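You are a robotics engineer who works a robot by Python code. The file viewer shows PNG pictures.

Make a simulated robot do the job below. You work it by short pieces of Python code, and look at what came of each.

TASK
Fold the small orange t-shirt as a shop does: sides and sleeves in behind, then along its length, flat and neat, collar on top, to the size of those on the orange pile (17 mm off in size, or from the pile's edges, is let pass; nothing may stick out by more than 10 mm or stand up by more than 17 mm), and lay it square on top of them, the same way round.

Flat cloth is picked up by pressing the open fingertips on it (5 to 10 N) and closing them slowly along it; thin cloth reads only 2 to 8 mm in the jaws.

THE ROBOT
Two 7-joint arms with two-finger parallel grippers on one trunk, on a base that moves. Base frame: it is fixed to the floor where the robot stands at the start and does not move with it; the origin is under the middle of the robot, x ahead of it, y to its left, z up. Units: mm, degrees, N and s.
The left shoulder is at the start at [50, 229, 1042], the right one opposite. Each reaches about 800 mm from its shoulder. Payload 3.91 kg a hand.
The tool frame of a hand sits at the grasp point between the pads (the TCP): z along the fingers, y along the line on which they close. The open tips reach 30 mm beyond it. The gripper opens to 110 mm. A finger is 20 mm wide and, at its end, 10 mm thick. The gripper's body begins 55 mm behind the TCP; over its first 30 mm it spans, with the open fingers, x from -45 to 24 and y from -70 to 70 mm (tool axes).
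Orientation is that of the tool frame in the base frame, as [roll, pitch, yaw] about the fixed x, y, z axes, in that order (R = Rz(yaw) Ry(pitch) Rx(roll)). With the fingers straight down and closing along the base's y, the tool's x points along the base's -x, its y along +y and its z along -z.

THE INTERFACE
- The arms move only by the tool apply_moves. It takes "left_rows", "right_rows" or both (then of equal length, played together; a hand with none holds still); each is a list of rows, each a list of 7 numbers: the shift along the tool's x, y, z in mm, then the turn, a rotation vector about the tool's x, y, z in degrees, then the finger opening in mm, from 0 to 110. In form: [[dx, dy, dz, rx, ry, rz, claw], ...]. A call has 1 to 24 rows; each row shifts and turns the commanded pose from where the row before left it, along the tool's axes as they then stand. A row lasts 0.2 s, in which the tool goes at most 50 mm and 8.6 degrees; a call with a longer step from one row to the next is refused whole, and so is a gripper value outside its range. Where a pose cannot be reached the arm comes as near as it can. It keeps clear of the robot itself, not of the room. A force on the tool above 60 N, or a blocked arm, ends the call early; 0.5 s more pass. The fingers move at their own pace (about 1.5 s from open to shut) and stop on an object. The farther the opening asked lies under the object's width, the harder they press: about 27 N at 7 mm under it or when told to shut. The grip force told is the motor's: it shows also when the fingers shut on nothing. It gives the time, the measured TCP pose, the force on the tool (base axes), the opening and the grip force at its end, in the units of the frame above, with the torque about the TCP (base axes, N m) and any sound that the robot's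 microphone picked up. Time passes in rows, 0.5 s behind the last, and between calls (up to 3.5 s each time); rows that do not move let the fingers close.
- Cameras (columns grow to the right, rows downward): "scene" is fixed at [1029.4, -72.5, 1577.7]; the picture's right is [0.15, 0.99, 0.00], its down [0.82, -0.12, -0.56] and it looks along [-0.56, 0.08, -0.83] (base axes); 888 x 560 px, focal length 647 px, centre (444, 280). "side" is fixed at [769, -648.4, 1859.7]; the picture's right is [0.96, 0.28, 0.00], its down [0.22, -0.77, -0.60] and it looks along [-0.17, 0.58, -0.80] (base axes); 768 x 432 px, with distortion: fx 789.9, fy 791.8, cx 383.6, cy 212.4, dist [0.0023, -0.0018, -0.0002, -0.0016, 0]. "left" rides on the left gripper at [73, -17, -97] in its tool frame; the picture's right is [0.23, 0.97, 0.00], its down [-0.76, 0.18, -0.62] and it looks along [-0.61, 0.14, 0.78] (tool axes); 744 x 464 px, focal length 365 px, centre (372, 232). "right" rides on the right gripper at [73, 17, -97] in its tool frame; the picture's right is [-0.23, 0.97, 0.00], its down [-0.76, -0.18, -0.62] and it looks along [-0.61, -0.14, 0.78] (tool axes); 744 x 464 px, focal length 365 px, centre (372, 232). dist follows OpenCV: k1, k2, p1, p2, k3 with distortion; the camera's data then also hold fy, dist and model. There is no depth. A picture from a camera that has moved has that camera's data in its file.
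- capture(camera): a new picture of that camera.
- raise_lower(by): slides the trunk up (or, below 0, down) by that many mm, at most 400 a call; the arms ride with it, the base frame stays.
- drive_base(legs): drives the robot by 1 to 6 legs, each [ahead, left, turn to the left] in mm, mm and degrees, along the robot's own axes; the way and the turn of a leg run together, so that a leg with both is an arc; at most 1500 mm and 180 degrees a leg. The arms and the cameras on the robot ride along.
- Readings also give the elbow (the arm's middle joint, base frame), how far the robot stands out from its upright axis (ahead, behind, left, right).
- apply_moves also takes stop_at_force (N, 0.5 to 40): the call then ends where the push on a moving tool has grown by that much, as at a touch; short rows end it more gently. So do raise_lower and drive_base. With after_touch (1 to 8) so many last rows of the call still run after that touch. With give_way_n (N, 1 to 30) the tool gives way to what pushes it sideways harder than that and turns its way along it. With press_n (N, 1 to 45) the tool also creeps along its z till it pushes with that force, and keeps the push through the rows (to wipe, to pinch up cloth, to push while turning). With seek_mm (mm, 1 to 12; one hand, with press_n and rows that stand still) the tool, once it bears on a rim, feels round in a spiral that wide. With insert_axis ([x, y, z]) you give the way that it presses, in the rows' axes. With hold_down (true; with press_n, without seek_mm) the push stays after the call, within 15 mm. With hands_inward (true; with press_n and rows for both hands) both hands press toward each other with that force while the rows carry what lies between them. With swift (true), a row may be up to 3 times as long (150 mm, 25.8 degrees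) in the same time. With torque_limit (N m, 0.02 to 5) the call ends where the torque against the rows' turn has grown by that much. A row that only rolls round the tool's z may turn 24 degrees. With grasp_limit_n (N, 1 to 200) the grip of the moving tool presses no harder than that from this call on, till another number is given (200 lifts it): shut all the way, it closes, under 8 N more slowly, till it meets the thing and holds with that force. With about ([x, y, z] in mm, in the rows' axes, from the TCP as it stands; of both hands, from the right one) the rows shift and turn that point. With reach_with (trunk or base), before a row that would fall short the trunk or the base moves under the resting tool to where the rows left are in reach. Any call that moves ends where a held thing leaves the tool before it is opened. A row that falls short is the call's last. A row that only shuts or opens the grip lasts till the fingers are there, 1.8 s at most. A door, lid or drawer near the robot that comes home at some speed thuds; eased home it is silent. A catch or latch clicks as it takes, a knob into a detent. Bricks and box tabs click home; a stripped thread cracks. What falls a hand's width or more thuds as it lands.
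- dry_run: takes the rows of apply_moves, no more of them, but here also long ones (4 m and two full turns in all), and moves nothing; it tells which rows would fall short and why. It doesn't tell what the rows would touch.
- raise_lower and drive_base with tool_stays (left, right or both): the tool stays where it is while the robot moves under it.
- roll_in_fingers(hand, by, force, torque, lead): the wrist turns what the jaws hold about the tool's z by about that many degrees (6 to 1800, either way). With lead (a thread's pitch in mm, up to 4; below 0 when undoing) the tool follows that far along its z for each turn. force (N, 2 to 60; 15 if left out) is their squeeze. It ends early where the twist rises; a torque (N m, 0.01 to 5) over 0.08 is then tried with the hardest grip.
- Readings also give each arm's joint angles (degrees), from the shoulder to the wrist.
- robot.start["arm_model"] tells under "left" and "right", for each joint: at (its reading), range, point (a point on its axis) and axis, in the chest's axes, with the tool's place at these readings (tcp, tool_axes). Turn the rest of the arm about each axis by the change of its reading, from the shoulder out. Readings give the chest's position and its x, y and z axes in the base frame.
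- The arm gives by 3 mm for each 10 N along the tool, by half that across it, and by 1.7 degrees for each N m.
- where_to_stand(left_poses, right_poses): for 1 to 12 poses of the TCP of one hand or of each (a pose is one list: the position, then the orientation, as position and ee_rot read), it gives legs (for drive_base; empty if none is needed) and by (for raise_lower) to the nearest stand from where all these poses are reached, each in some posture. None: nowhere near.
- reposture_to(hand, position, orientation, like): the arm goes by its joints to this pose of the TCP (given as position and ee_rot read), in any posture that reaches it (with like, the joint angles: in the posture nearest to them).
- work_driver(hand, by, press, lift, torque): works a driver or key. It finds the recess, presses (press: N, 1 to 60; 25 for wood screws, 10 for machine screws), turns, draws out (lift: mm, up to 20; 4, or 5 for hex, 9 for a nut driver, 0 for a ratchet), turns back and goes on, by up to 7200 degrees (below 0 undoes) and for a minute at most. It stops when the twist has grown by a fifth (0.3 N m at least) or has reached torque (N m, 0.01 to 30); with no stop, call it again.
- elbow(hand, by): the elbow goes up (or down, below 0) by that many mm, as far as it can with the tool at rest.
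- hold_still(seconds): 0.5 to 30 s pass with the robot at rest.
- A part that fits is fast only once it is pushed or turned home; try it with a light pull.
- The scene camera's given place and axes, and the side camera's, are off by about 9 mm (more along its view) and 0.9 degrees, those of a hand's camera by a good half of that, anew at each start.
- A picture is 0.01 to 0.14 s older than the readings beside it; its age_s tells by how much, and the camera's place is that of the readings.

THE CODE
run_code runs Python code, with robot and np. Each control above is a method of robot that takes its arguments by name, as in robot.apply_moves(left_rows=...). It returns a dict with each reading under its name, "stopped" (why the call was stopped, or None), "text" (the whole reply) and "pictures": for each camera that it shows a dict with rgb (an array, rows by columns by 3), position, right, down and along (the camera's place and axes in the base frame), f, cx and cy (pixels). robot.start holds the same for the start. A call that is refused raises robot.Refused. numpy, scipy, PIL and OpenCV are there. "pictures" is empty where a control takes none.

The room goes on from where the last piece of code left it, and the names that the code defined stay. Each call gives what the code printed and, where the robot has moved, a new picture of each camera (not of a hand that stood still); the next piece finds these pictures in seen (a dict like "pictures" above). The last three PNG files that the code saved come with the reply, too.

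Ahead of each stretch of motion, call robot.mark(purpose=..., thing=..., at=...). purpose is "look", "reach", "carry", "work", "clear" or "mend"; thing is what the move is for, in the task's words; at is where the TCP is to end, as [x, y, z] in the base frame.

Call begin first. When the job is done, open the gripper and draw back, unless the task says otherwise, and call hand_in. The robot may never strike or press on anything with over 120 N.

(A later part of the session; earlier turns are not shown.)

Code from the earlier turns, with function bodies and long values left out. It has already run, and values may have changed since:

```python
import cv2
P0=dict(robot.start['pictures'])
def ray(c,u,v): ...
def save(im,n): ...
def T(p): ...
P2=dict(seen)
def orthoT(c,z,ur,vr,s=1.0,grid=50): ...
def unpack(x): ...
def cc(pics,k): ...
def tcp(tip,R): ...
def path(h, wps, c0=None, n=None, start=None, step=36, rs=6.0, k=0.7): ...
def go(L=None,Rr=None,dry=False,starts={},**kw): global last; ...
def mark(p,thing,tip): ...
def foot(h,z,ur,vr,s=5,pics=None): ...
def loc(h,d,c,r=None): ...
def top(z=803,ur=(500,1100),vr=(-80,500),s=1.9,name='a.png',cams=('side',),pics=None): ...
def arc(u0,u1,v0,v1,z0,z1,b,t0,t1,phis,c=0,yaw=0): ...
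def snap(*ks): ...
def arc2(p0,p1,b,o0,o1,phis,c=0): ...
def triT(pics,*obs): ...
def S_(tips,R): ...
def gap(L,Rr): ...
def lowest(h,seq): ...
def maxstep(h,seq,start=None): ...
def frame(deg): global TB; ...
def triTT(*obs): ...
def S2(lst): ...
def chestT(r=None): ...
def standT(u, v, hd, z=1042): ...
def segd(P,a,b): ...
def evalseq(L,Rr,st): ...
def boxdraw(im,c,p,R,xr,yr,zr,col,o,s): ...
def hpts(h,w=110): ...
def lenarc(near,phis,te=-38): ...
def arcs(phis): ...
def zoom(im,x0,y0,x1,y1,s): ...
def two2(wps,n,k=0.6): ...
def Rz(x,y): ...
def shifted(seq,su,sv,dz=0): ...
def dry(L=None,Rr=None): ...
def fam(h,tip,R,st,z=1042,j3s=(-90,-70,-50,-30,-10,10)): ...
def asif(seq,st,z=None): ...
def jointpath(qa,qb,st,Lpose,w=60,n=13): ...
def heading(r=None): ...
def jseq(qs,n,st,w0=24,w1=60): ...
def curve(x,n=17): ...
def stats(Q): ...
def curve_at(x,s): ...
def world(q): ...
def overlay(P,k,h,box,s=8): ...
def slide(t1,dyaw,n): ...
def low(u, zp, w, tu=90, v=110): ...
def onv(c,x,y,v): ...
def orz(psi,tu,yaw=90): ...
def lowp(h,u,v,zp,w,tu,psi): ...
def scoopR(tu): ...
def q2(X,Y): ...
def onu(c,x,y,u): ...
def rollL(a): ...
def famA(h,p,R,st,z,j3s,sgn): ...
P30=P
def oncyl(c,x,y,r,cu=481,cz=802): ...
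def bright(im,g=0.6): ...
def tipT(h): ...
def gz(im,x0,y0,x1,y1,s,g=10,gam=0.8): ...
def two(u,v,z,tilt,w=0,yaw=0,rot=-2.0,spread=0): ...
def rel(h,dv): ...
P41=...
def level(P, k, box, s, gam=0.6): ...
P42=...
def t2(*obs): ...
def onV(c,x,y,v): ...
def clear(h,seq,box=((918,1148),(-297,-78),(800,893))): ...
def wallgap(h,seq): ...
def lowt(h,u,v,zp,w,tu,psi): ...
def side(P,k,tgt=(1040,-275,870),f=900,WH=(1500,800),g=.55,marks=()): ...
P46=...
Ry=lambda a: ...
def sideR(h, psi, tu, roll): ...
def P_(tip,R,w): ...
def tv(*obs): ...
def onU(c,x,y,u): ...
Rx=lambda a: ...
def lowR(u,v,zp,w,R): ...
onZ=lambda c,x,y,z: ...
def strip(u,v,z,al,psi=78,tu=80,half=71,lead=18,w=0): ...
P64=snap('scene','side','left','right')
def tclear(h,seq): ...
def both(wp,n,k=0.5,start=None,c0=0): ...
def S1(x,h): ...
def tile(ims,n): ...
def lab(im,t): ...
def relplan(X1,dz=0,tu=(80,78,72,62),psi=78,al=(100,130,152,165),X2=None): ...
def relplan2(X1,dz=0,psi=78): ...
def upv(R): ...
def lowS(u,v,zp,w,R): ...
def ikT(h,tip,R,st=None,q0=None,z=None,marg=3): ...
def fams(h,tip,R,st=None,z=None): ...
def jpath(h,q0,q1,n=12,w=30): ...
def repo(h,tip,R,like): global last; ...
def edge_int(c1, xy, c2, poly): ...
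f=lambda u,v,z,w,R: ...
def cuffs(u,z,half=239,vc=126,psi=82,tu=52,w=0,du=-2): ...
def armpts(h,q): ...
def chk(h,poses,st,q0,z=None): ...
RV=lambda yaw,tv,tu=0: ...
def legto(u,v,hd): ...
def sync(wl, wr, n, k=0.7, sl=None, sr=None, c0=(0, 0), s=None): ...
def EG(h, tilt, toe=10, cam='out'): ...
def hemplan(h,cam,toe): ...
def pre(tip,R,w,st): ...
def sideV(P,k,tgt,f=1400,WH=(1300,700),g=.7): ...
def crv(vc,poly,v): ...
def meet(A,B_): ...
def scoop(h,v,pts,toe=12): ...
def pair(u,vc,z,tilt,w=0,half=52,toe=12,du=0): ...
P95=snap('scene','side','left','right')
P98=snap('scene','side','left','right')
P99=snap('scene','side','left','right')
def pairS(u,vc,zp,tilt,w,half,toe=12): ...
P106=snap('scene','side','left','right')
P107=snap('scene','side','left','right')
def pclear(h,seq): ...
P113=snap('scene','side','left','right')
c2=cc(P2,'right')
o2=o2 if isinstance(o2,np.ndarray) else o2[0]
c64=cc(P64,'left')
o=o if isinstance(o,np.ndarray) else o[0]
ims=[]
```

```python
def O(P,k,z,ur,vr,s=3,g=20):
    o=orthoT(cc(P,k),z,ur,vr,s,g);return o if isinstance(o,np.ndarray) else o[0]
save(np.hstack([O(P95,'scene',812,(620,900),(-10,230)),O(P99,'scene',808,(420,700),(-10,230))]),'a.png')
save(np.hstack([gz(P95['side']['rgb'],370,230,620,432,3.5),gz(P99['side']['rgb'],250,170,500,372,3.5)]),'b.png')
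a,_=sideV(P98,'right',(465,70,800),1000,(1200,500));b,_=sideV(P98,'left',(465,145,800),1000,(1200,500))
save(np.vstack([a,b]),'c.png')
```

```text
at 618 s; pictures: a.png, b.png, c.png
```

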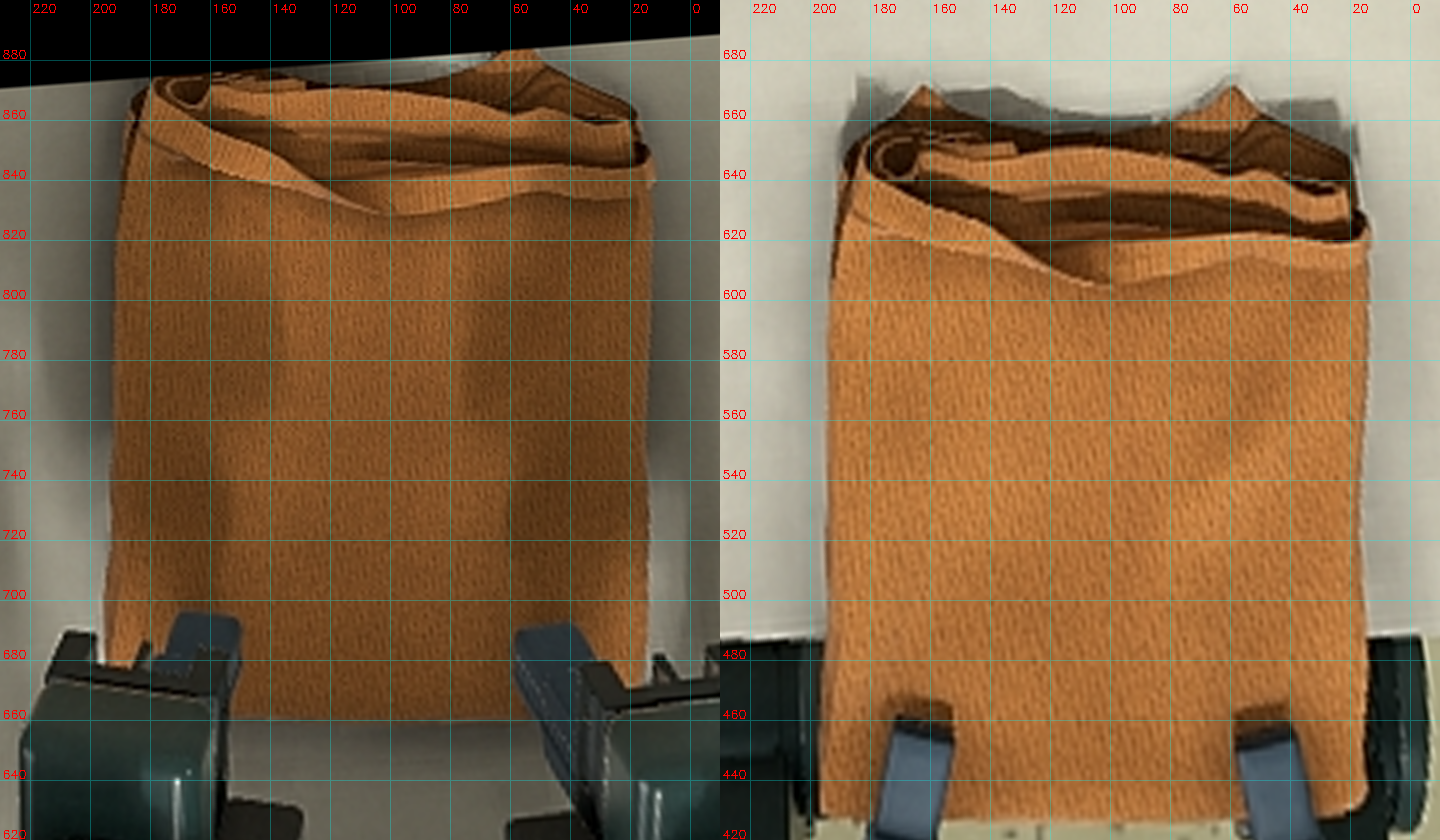

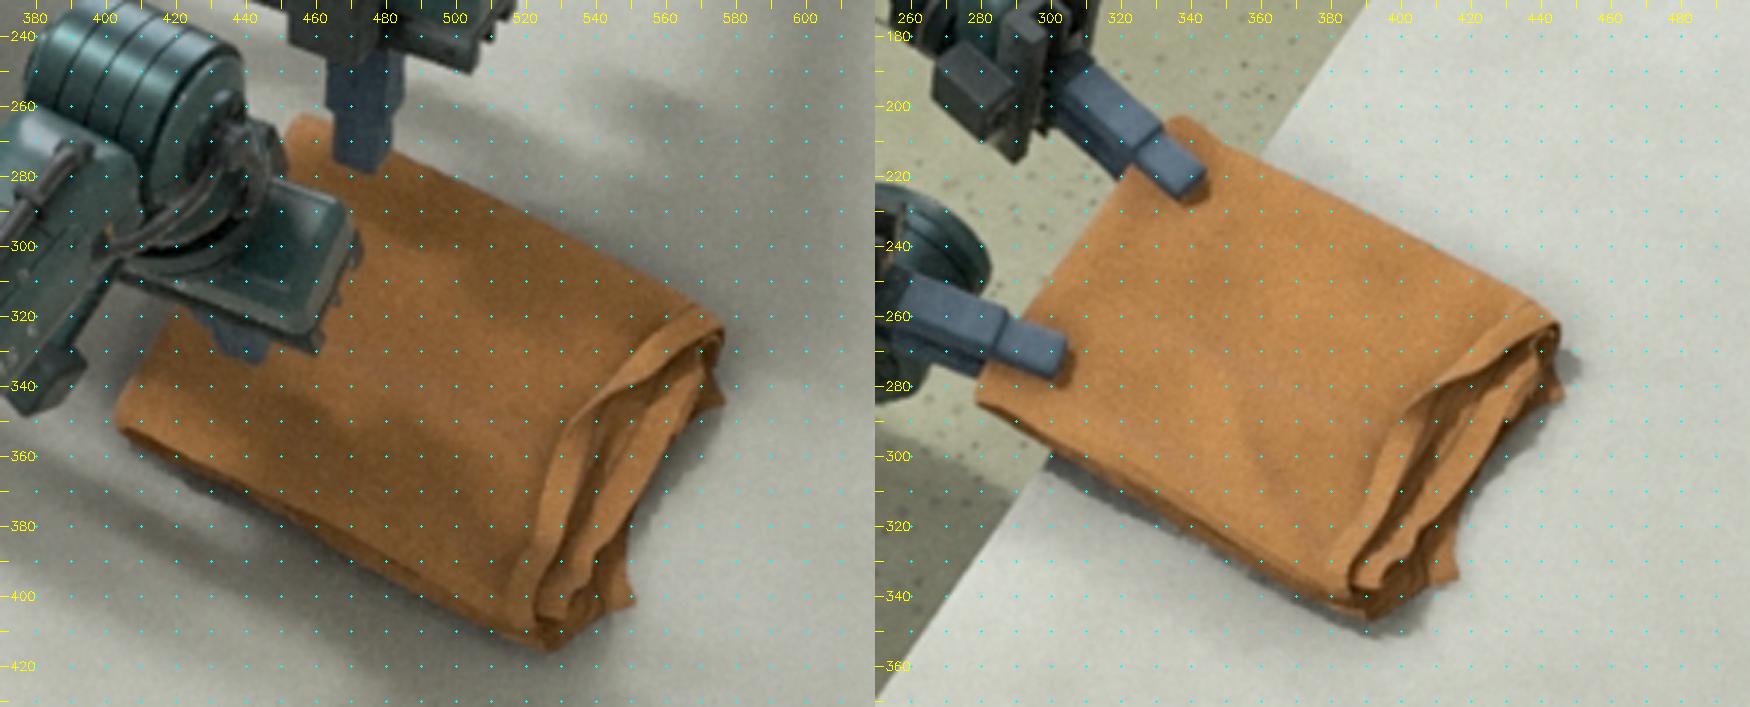

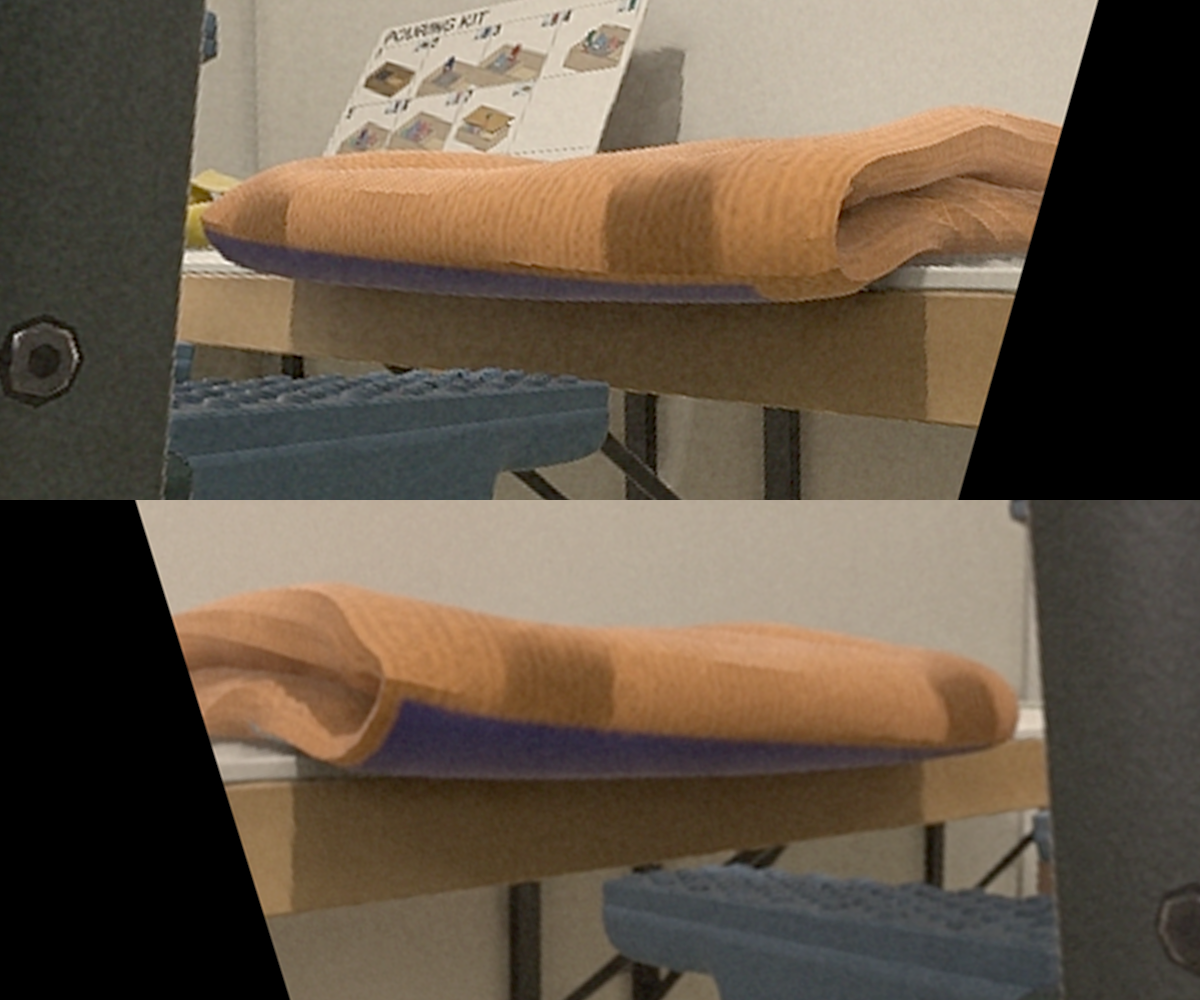

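```python
save(gz(P42['right']['rgb'],0,0,744,400,2,20),'a.png')
save(gz(P42['left']['rgb'],0,0,744,400,2,20),'b.png')
save(np.hstack([O(P46,'left',884,(900,1180),(-315,-55)),O(P42,'right',884,(900,1180),(-315,-55))]),'c.png')
```

```text
at 618 s; pictures: a.png, b.png, c.png
```

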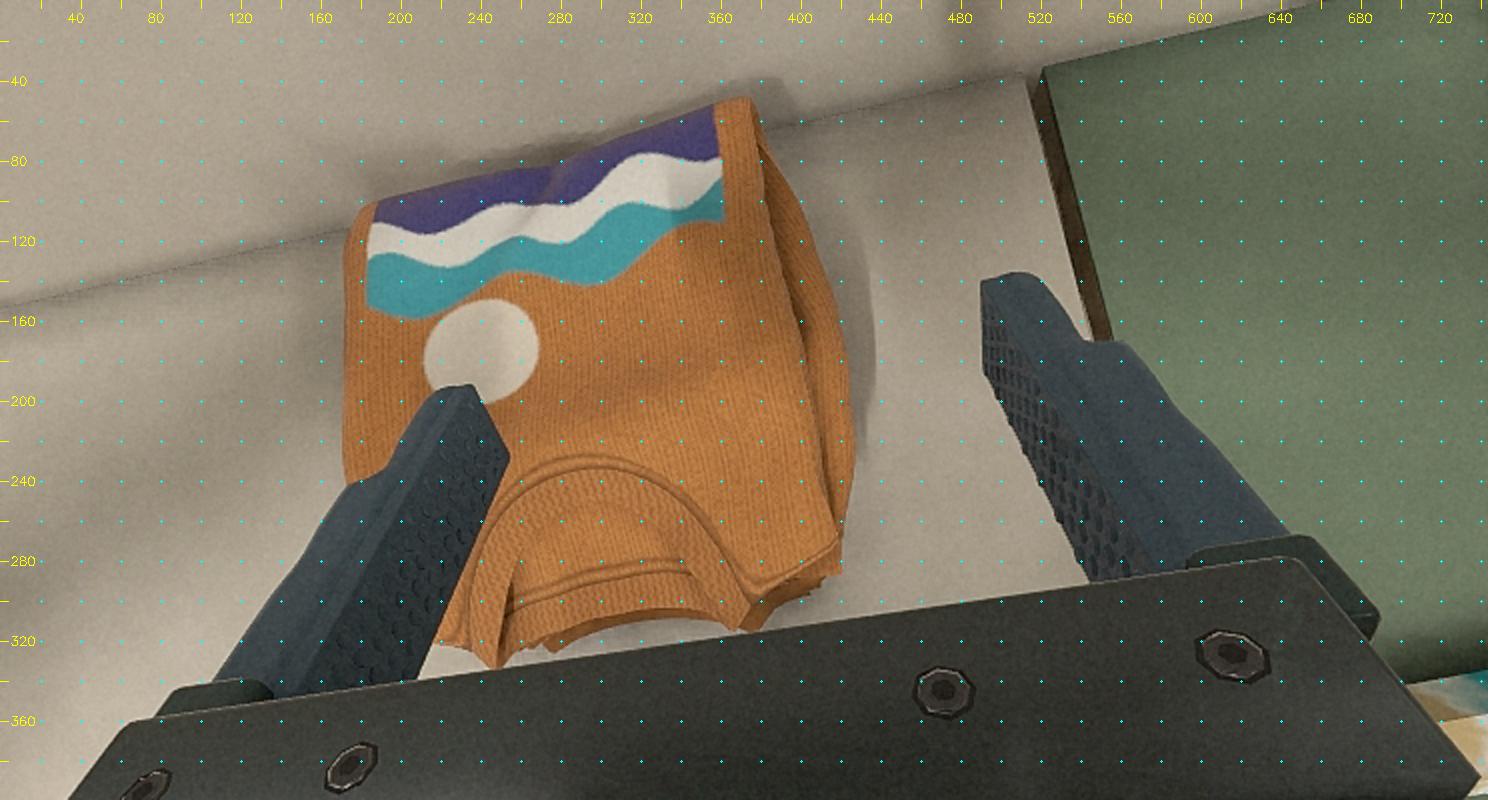

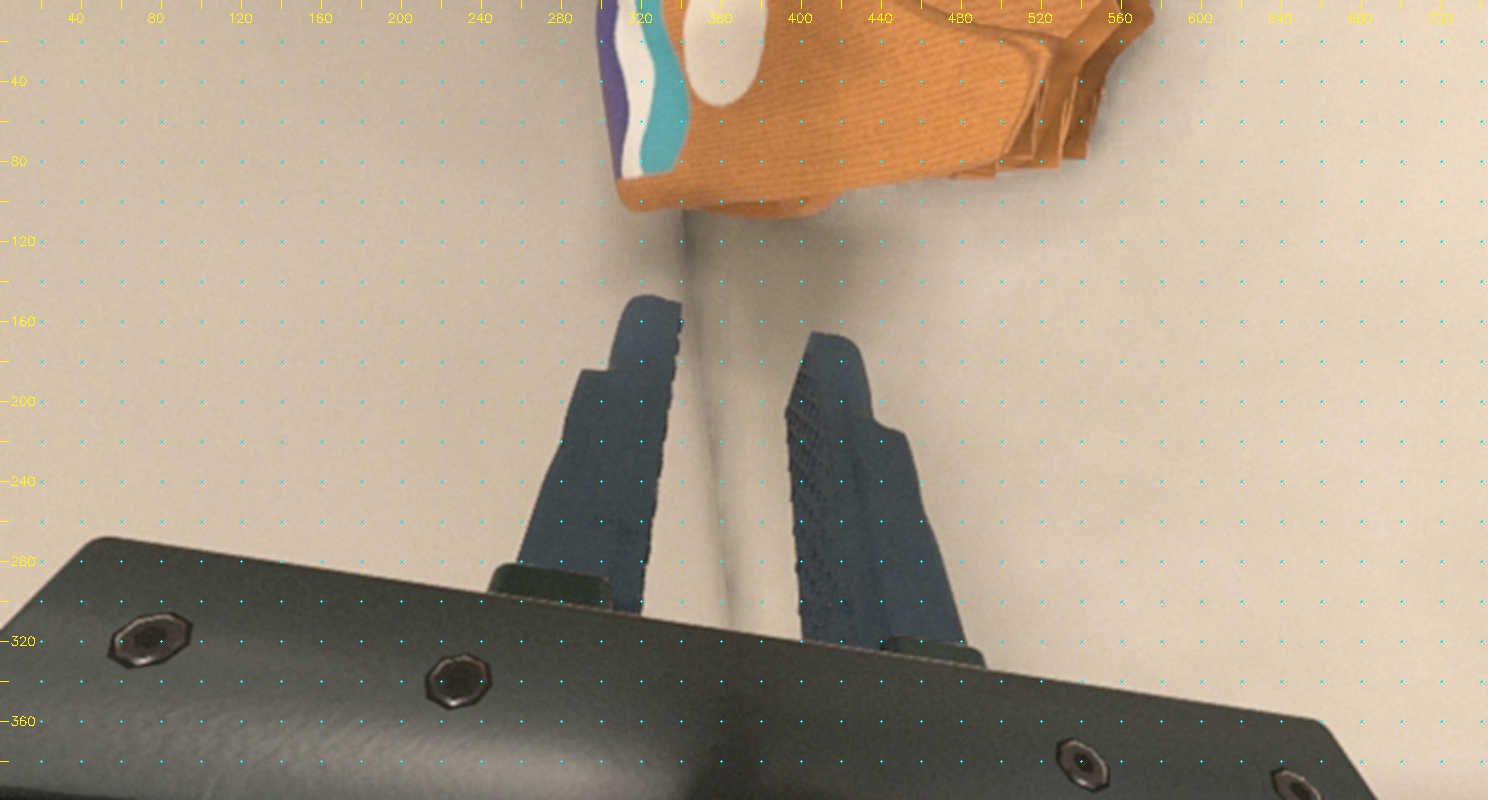

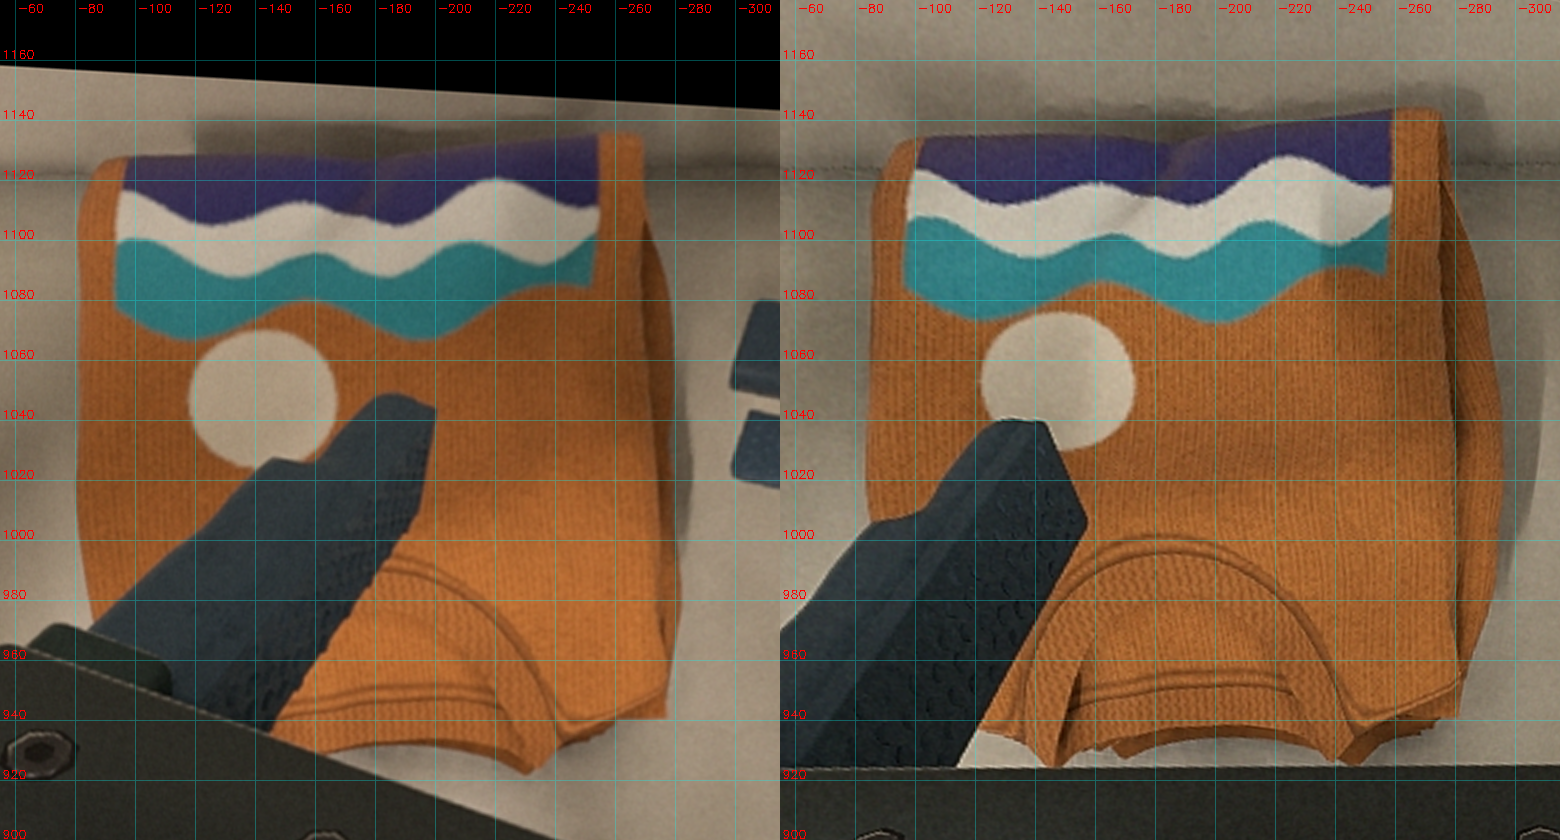

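```python
from scipy.optimize import least_squares
def suncont(P,k,seed):
    im=P[k]['rgb'].astype(np.float32);s=4
    im=cv2.resize(im,None,fx=s,fy=s,interpolation=cv2.INTER_CUBIC)
    ratio=cv2.GaussianBlur(im[...,2],(0,0),2)
    x,y=int(seed[0]*s),int(seed[1]*s);hi=ratio[y-6:y+6,x-6:x+6].mean()
    rb=im[...,2]/(im[...,0]+1);rb=cv2.GaussianBlur(rb,(0,0),2);h0=rb[y-6:y+6,x-6:x+6].mean()
    m=((rb>h0*0.68)&(rb<h0*1.25)).astype(np.uint8)
    m=cv2.morphologyEx(m,cv2.MORPH_OPEN,np.ones((9,9),np.uint8))
    n,l=cv2.connectedComponents(m);mm=(l==l[y,x]).astype(np.uint8)
    c=max(cv2.findContours(mm,cv2.RETR_EXTERNAL,cv2.CHAIN_APPROX_NONE)[0],key=len)[:,0,:].astype(float)
    return (c[::4]+.5)/s-.5
def back(c,pts,pl,cen):
    out=[]
    for x,y in pts:
        o,d=ray(c,x,y);o=T(o);d=T(d);n=np.array([-pl[1],-pl[2],1]);t=(pl[0]-n@(o-[cen[0],cen[1],0]))/(n@d);out.append(o+t*d)
    return np.array(out)
def ell(q):
    e=cv2.fitEllipse(q[:,:2].astype(np.float32));return np.round([*e[0],*e[1],e[2]],1),np.ptp(q[:,0]).round(1),np.ptp(q[:,1]).round(1)
for P,k,seed,z in((P113,'scene',(455,298),820),(P113,'side',(372,250),820),(P107,'left',(425,110),820),(P106,'left',(120,42),820),(P106,'right',(575,161),820),(P46,'left',(165,135),886),(P2,'right',(395,228),858),(P64,'left',(205,186),858)):
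    try:
        pts=suncont(P,k,seed);q=back(cc(P,k),pts,(z,0,0),(0,0));print(k,ell(q))
    except Exception as e: print(k,e)
```

```text
scene (array([542.7, 147.9,  45.6,  51.8,  95.4]), np.float64(53.0), np.float64(46.2))
side (array([542.7, 148. ,  49.1,  51.4, 102.6]), np.float64(53.7), np.float64(49.9))
left (array([543. , 143.7,  44.1,  49.2, 101.6]), np.float64(48.7), np.float64(43.9))
left (array([541.6, 143.6,  43.7,  51.5,  91.6]), np.float64(51.5), np.float64(44.2))
right (array([544. , 144.9,  49.3,  49.7,  18.3]), np.float64(50.1), np.float64(50.9))
left (array([1046.3, -143.1,   46.9,   49.8,  166.6]), np.float64(48.9), np.float64(49.6))
right (array([1056.9, -156.2,   47.7,   53.4,  114.1]), np.float64(55.3), np.float64(47.7))
left (array([1068. , -159.8,   47.2,   55.6,   98. ]), np.float64(57.7), np.float64(47.4))
at 618 s; pictures: none, as the robot has not moved
```

```python
ims=[]
for i in range(22,42):
    P=globals()['P%d'%i]
    if 'scene' in P:
        im=P['scene']['rgb'][100:560,150:650].copy();im=cv2.resize(im,(400,368));cv2.putText(im,str(i),(5,25),0,.9,(255,0,0),2);ims.append(im)
while len(ims)%5: ims.append(ims[0]*0)
save(np.vstack([np.hstack(ims[i:i+5]) for i in range(0,len(ims),5)]),'a.png')
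ims=[]
for i in range(35,41):
    P=globals()['P%d'%i]
    row=[bright(P[k]['rgb'][:330,100:640],.7) if k in P else np.zeros((330,540,3),np.uint8) for k in('left','right')]
    im=np.vstack(row).copy();cv2.putText(im,str(i),(5,25),0,.9,(255,0,0),2);ims.append(im)
save(np.vstack([np.hstack(ims[:3]),np.hstack(ims[3:])]),'b.png')
```

```text
at 618 s; pictures: a.png, b.png
```

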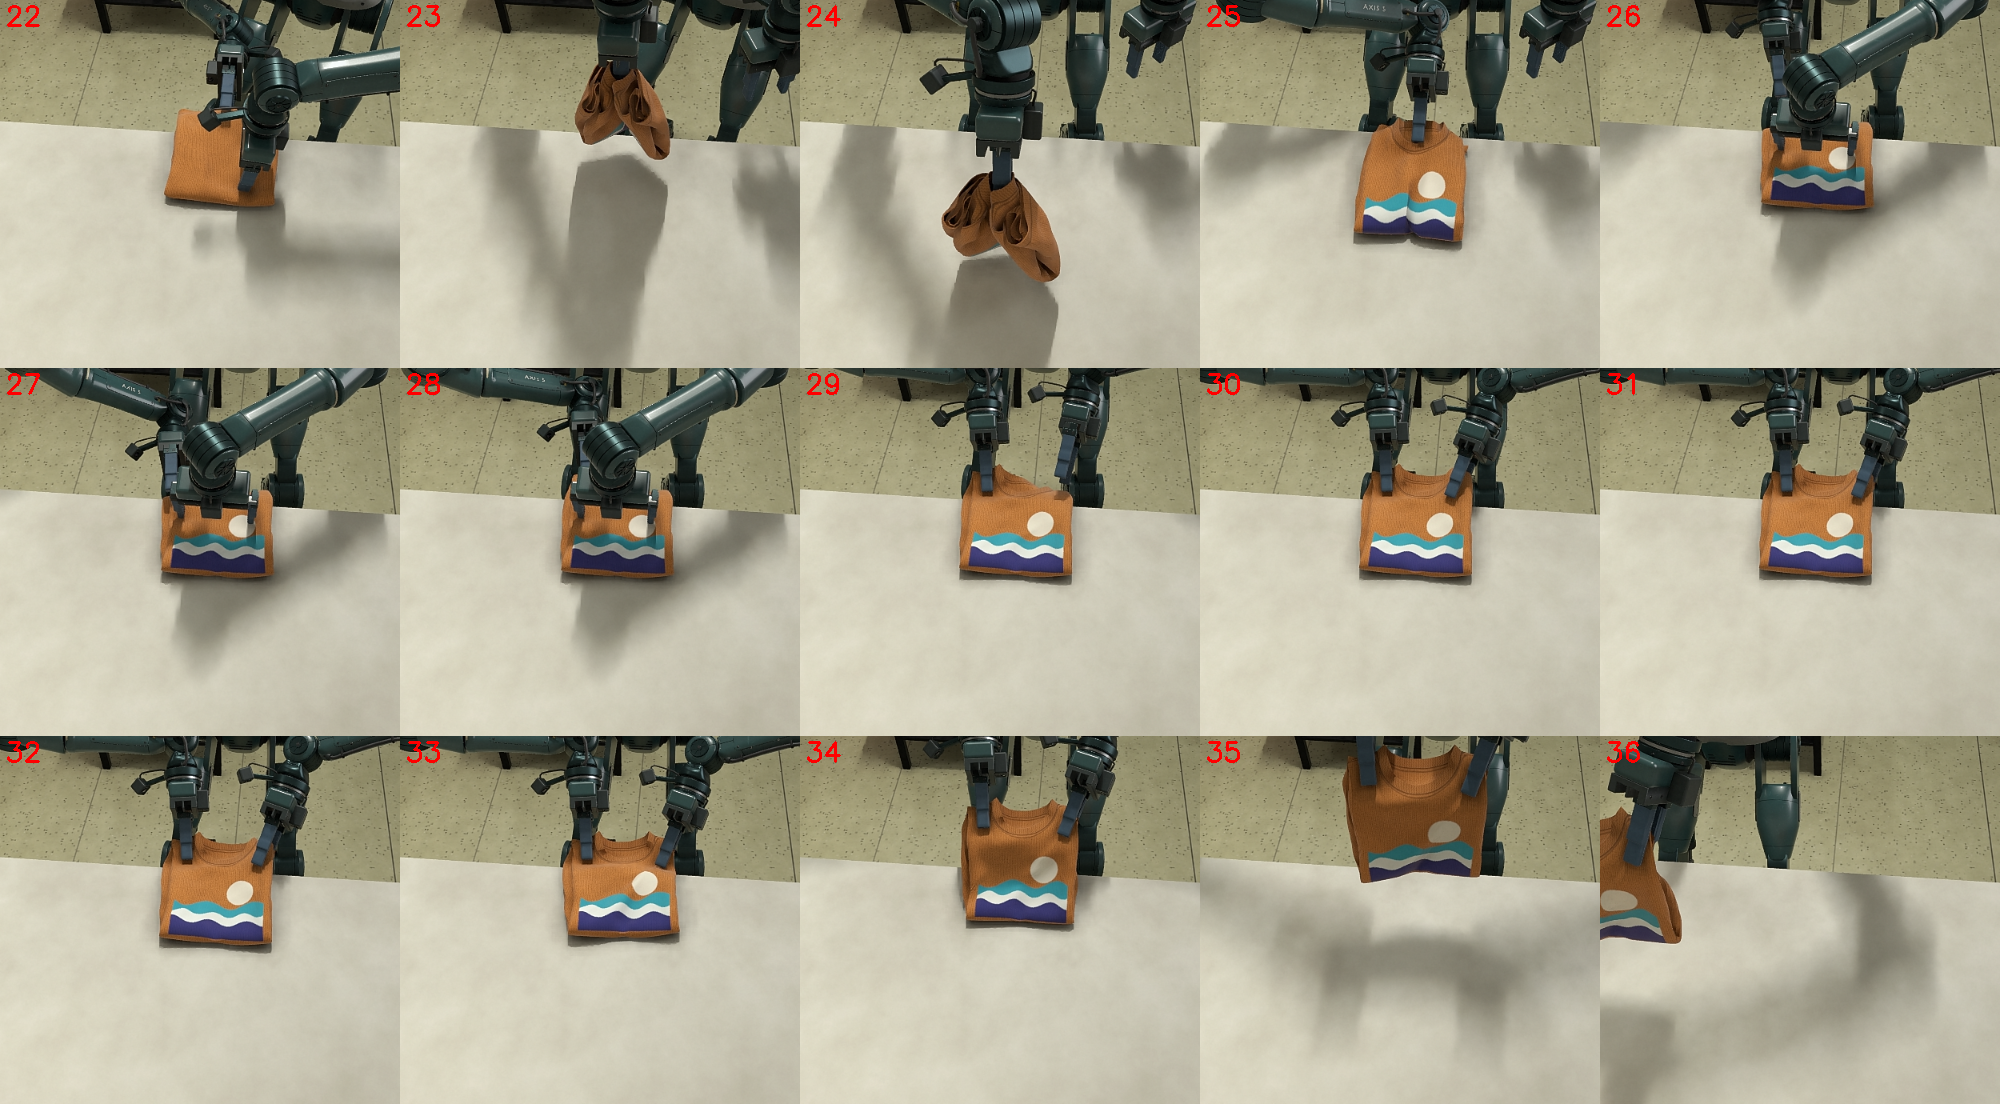

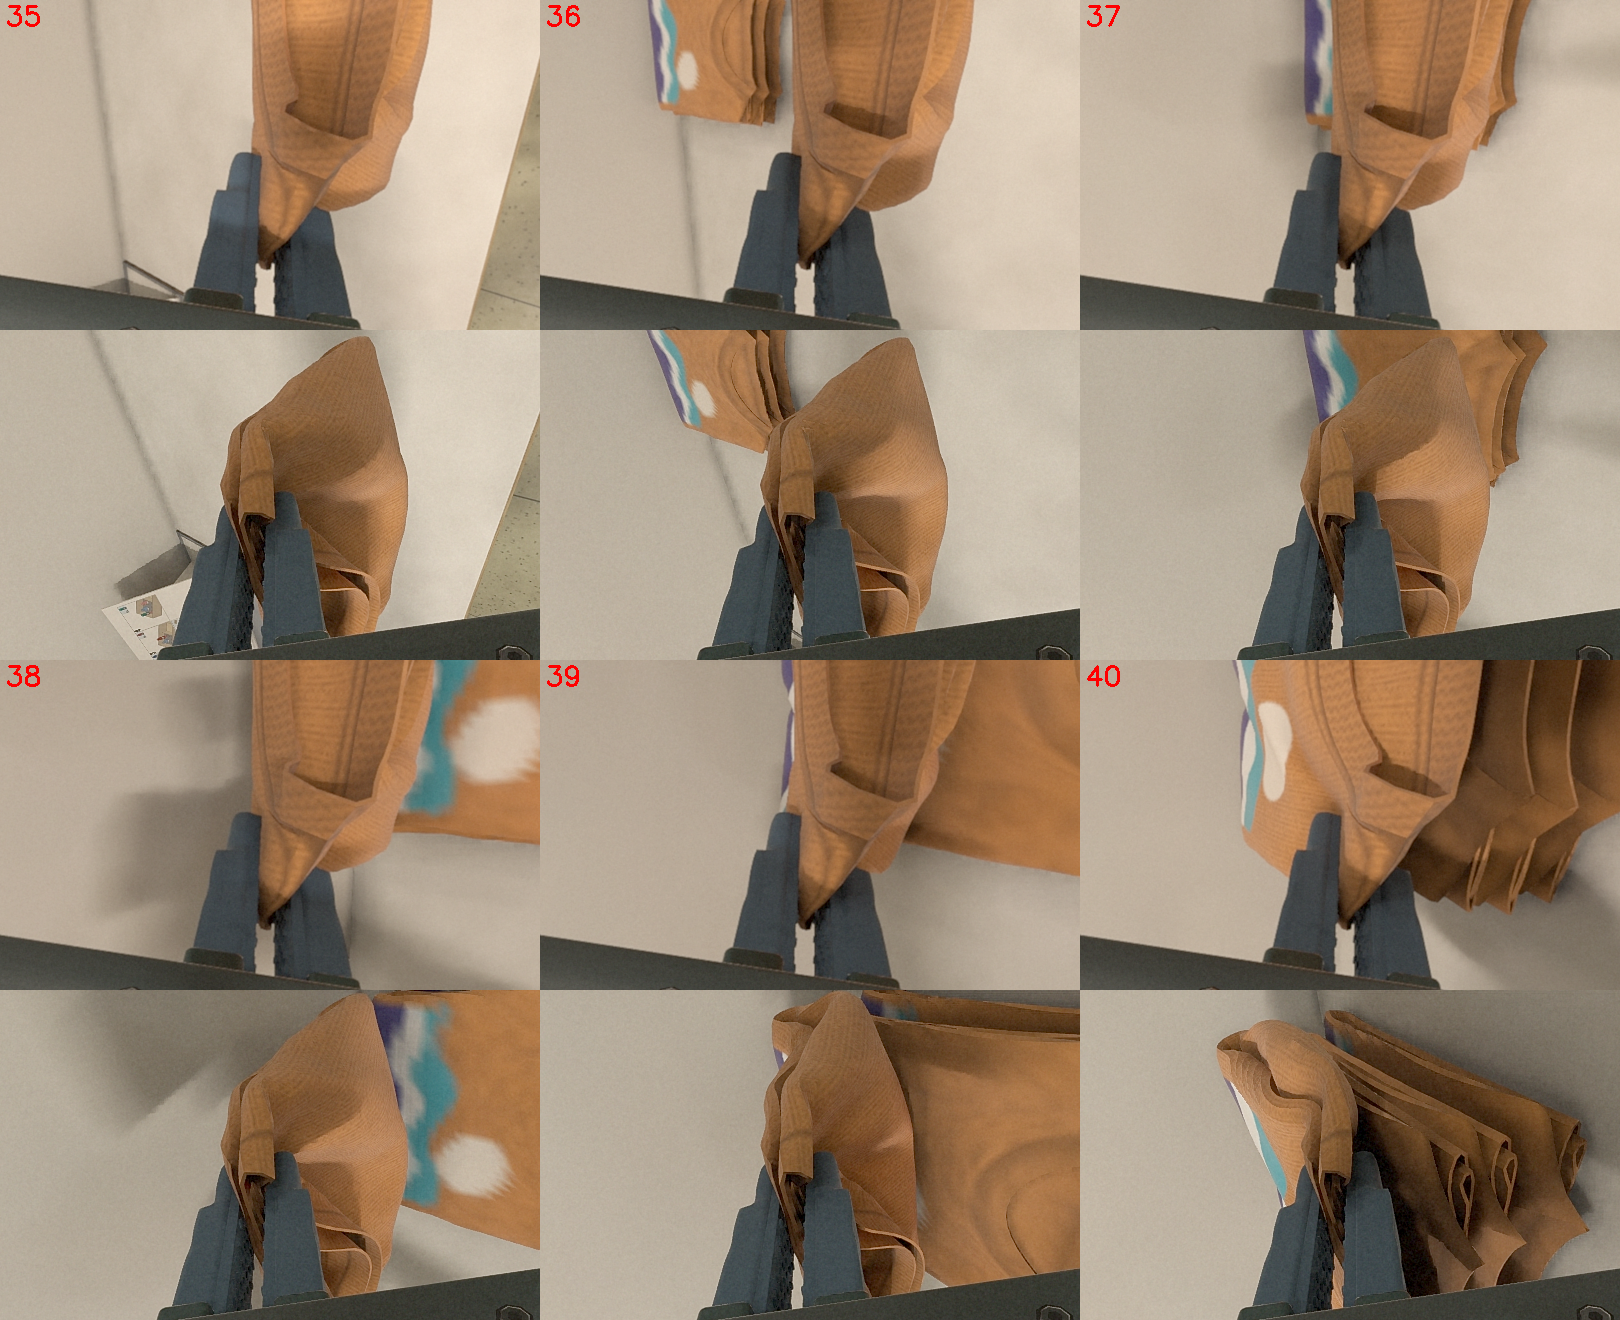

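```python
save(np.hstack([O(P30,'scene',814,(390,670),(-130,130),3.2),O(P113,'scene',814,(390,670),(-20,240),3.2)]),'a.png')
save(np.hstack([gz(P30['scene']['rgb'],330,205,510,375,5),gz(P30['side']['rgb'],250,190,450,360,5)]),'b.png')
```

```text
at 618 s; pictures: a.png, b.png
```

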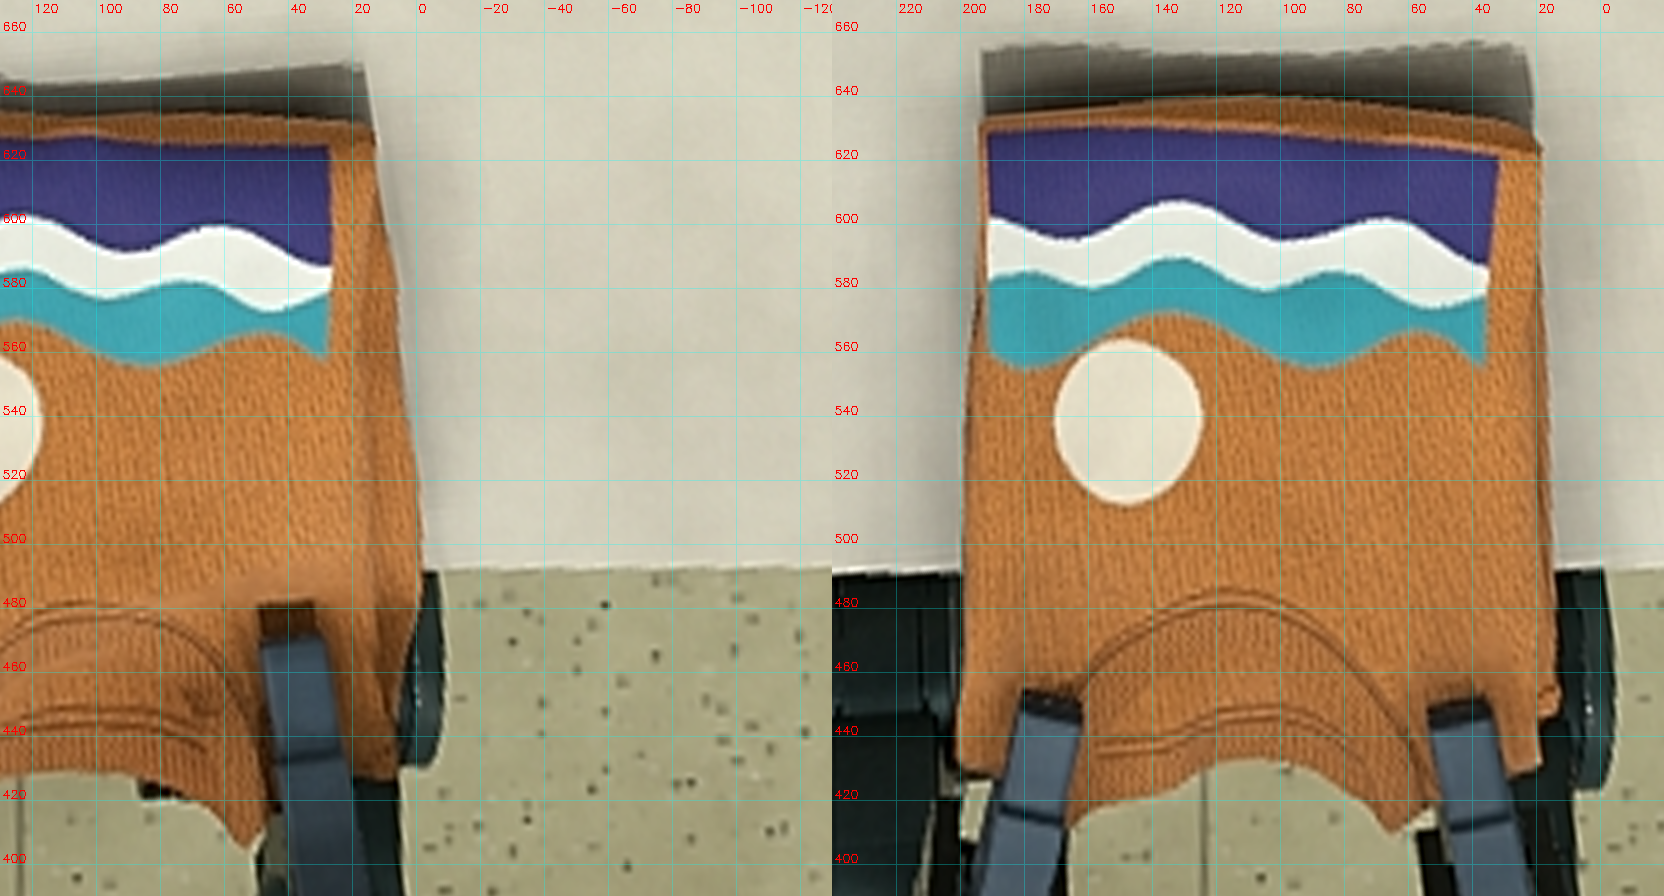

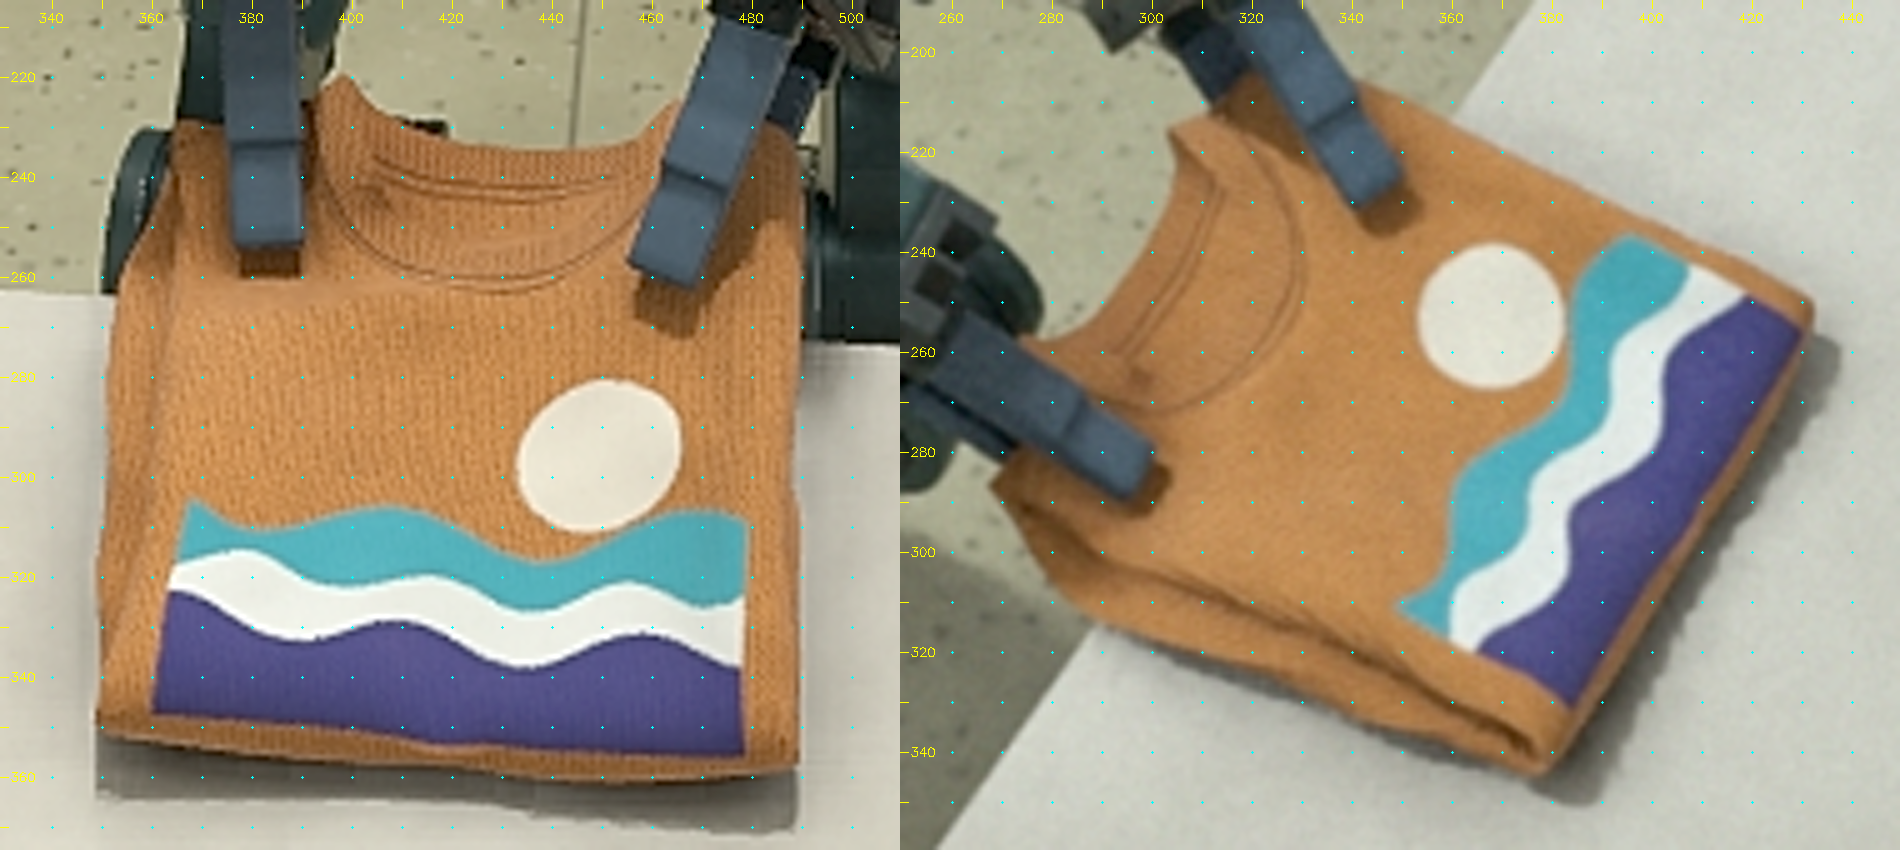

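```python
print('tipR',triT(P30,('scene',398,219.5),('side',273.5,257)))
print('tipL',triT(P30,('scene',463.5,225),('side',303,216)))
print('sun',triT(P30,('scene',449.7,295.8),('side',368,252.7)))
print('purpleR',triT(P30,('scene',360,347),('side',384.5,331)))
print('purpleL',triT(P30,('scene',478,355.5),('side',430,255.5)))
print('shR',triT(P30,('scene',365,228.5),('side',268,287)))
# first placing, lying free on the pile
cA=cc(P42,'right');cB=cc(P46,'left');cC=cc(P42,'left')
print('placed: tipR',tv((cA,368,315),(cB,317,283)),'sun',tv((cA,240.5,175),(cB,167.5,136.5),(cC,362,15)))
print('teal R',tv((cA,362,110),(cB,309,74)),'teal L',tv((cA,184,152),(cB,88,103),(cC,336,84)))
print('now teal R',triT(P113,('scene',374,303.5),('side',350,305.5)))
```

```text
tipR (array([417.3,  55.7, 830. ]), [0.8, 0.8])
tipL (array([409.4, 152.6, 817.5]), [1.0, 1.0])
sun (array([538.6, 140.2, 820.5]), [0.3, 0.3])
purpleR (array([629.4,  29.5, 824.3]), [0.3, 0.3])
purpleL (array([627.1, 183.2, 820.4]), [0.5, 0.5])
shR (array([437.4,   8.6, 826.7]), [0.7, 0.7])
placed: tipR (array([ 923.1, -231.8,  840.9]), [2.9, 2.9]) sun (array([1051.7, -144.1,  880.1]), [3.9, 4.2, 0.9])
teal R (array([1097.6, -254.1,  864.9]), [2.5, 2.5]) teal L (array([1078.7,  -98.5,  889.3]), [3.9, 4.2, 0.6])
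now teal R (array([564.8,  39.5, 829.2]), [0.3, 0.3])
at 618 s; pictures: none, as the robot has not moved
```

```python
print(T(P107['left']['position']),T(P107['right']['position']))
save(np.hstack([O(P107,'left',822,(400,680),(-20,240)),O(P107,'right',822,(400,680),(-20,240))]),'a.png')
```

```text
[ 473.84  270.09 1035.  ] [ 475.51  -55.94 1032.8 ]
at 618 s; pictures: a.png
```

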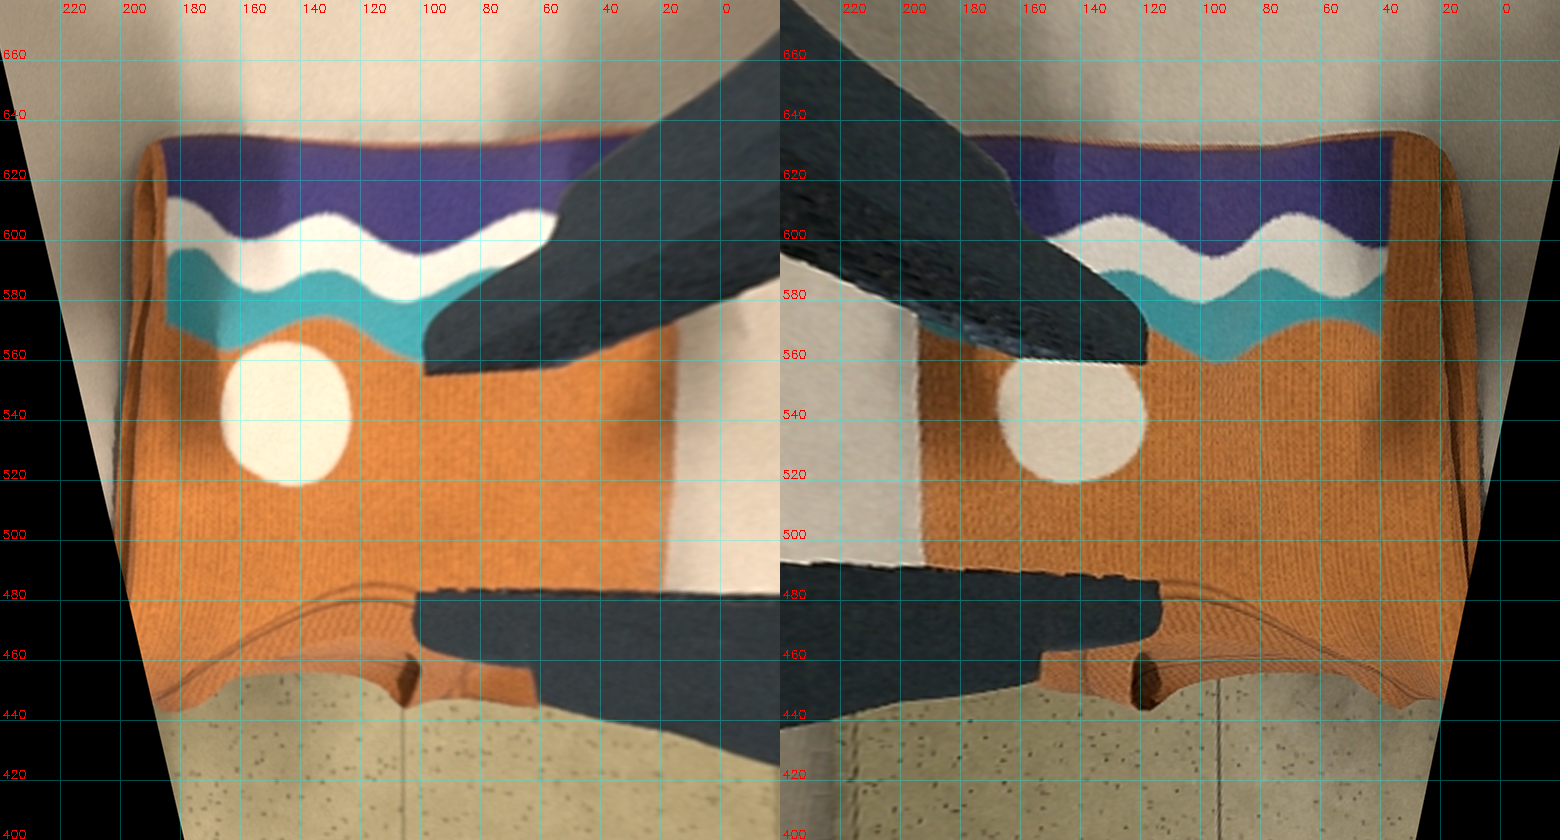

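```python
VG=107.9;HG=63.3
wp=[pair(459,VG,858,76,0,HG),pair(486,VG,918,60,0,HG),pair(532,VG,966,47,0,HG),pair(578,VG,1005,41,0,HG),pair(592,VG,1080,40,0,HG)]
LA,RA=both(wp,20,0.6)
print(dry(LA,RA),gap(LA,RA))
VP=-181.5
for u,z,t in((1090,1062,40),(1088,1036,41),(1048,1006,46),(1005,966,53),(976,921,60),(967,895,64),(964,874,65),(880,900,65)):
    x=pair(u,VP,z,t,0,HG)
    L=asif([S1(x,'left')],(365,-177,0));R_=asif([S1(x,'right')],(365,-177,0))
    print(u,z,t,dry(L,R_)[:150],wallgap('left',[S1(x,'left')]),lowest('left',[S1(x,'left')]),lowest('right',[S1(x,'right')]))
```

```text
every row is in reach [75. 75. 75. 75. 75. 75. 75. 75. 75. 75. 75. 75. 75. 75. 75. 75. 75. 75. 75. 75.]
1090 1062 40 every row is in reach [81.] [1054.] [1054.]
1088 1036 41 every row is in reach [83.] [1027.9] [1027.9]
1048 1006 46 every row is in reach [124.] [997.4] [997.4]
1005 966 53 every row is in reach [167.] [956.8] [956.8]
976 921 60 every row is in reach [197.] [901.2] [901.2]
967 895 64 every row is in reach [207.] [868.1] [868.1]
964 874 65 every row is in reach [210.] [845.4] [845.4]
880 900 65 every row is in reach [294.] [871.4] [871.4]
at 618 s; pictures: scene, side
```

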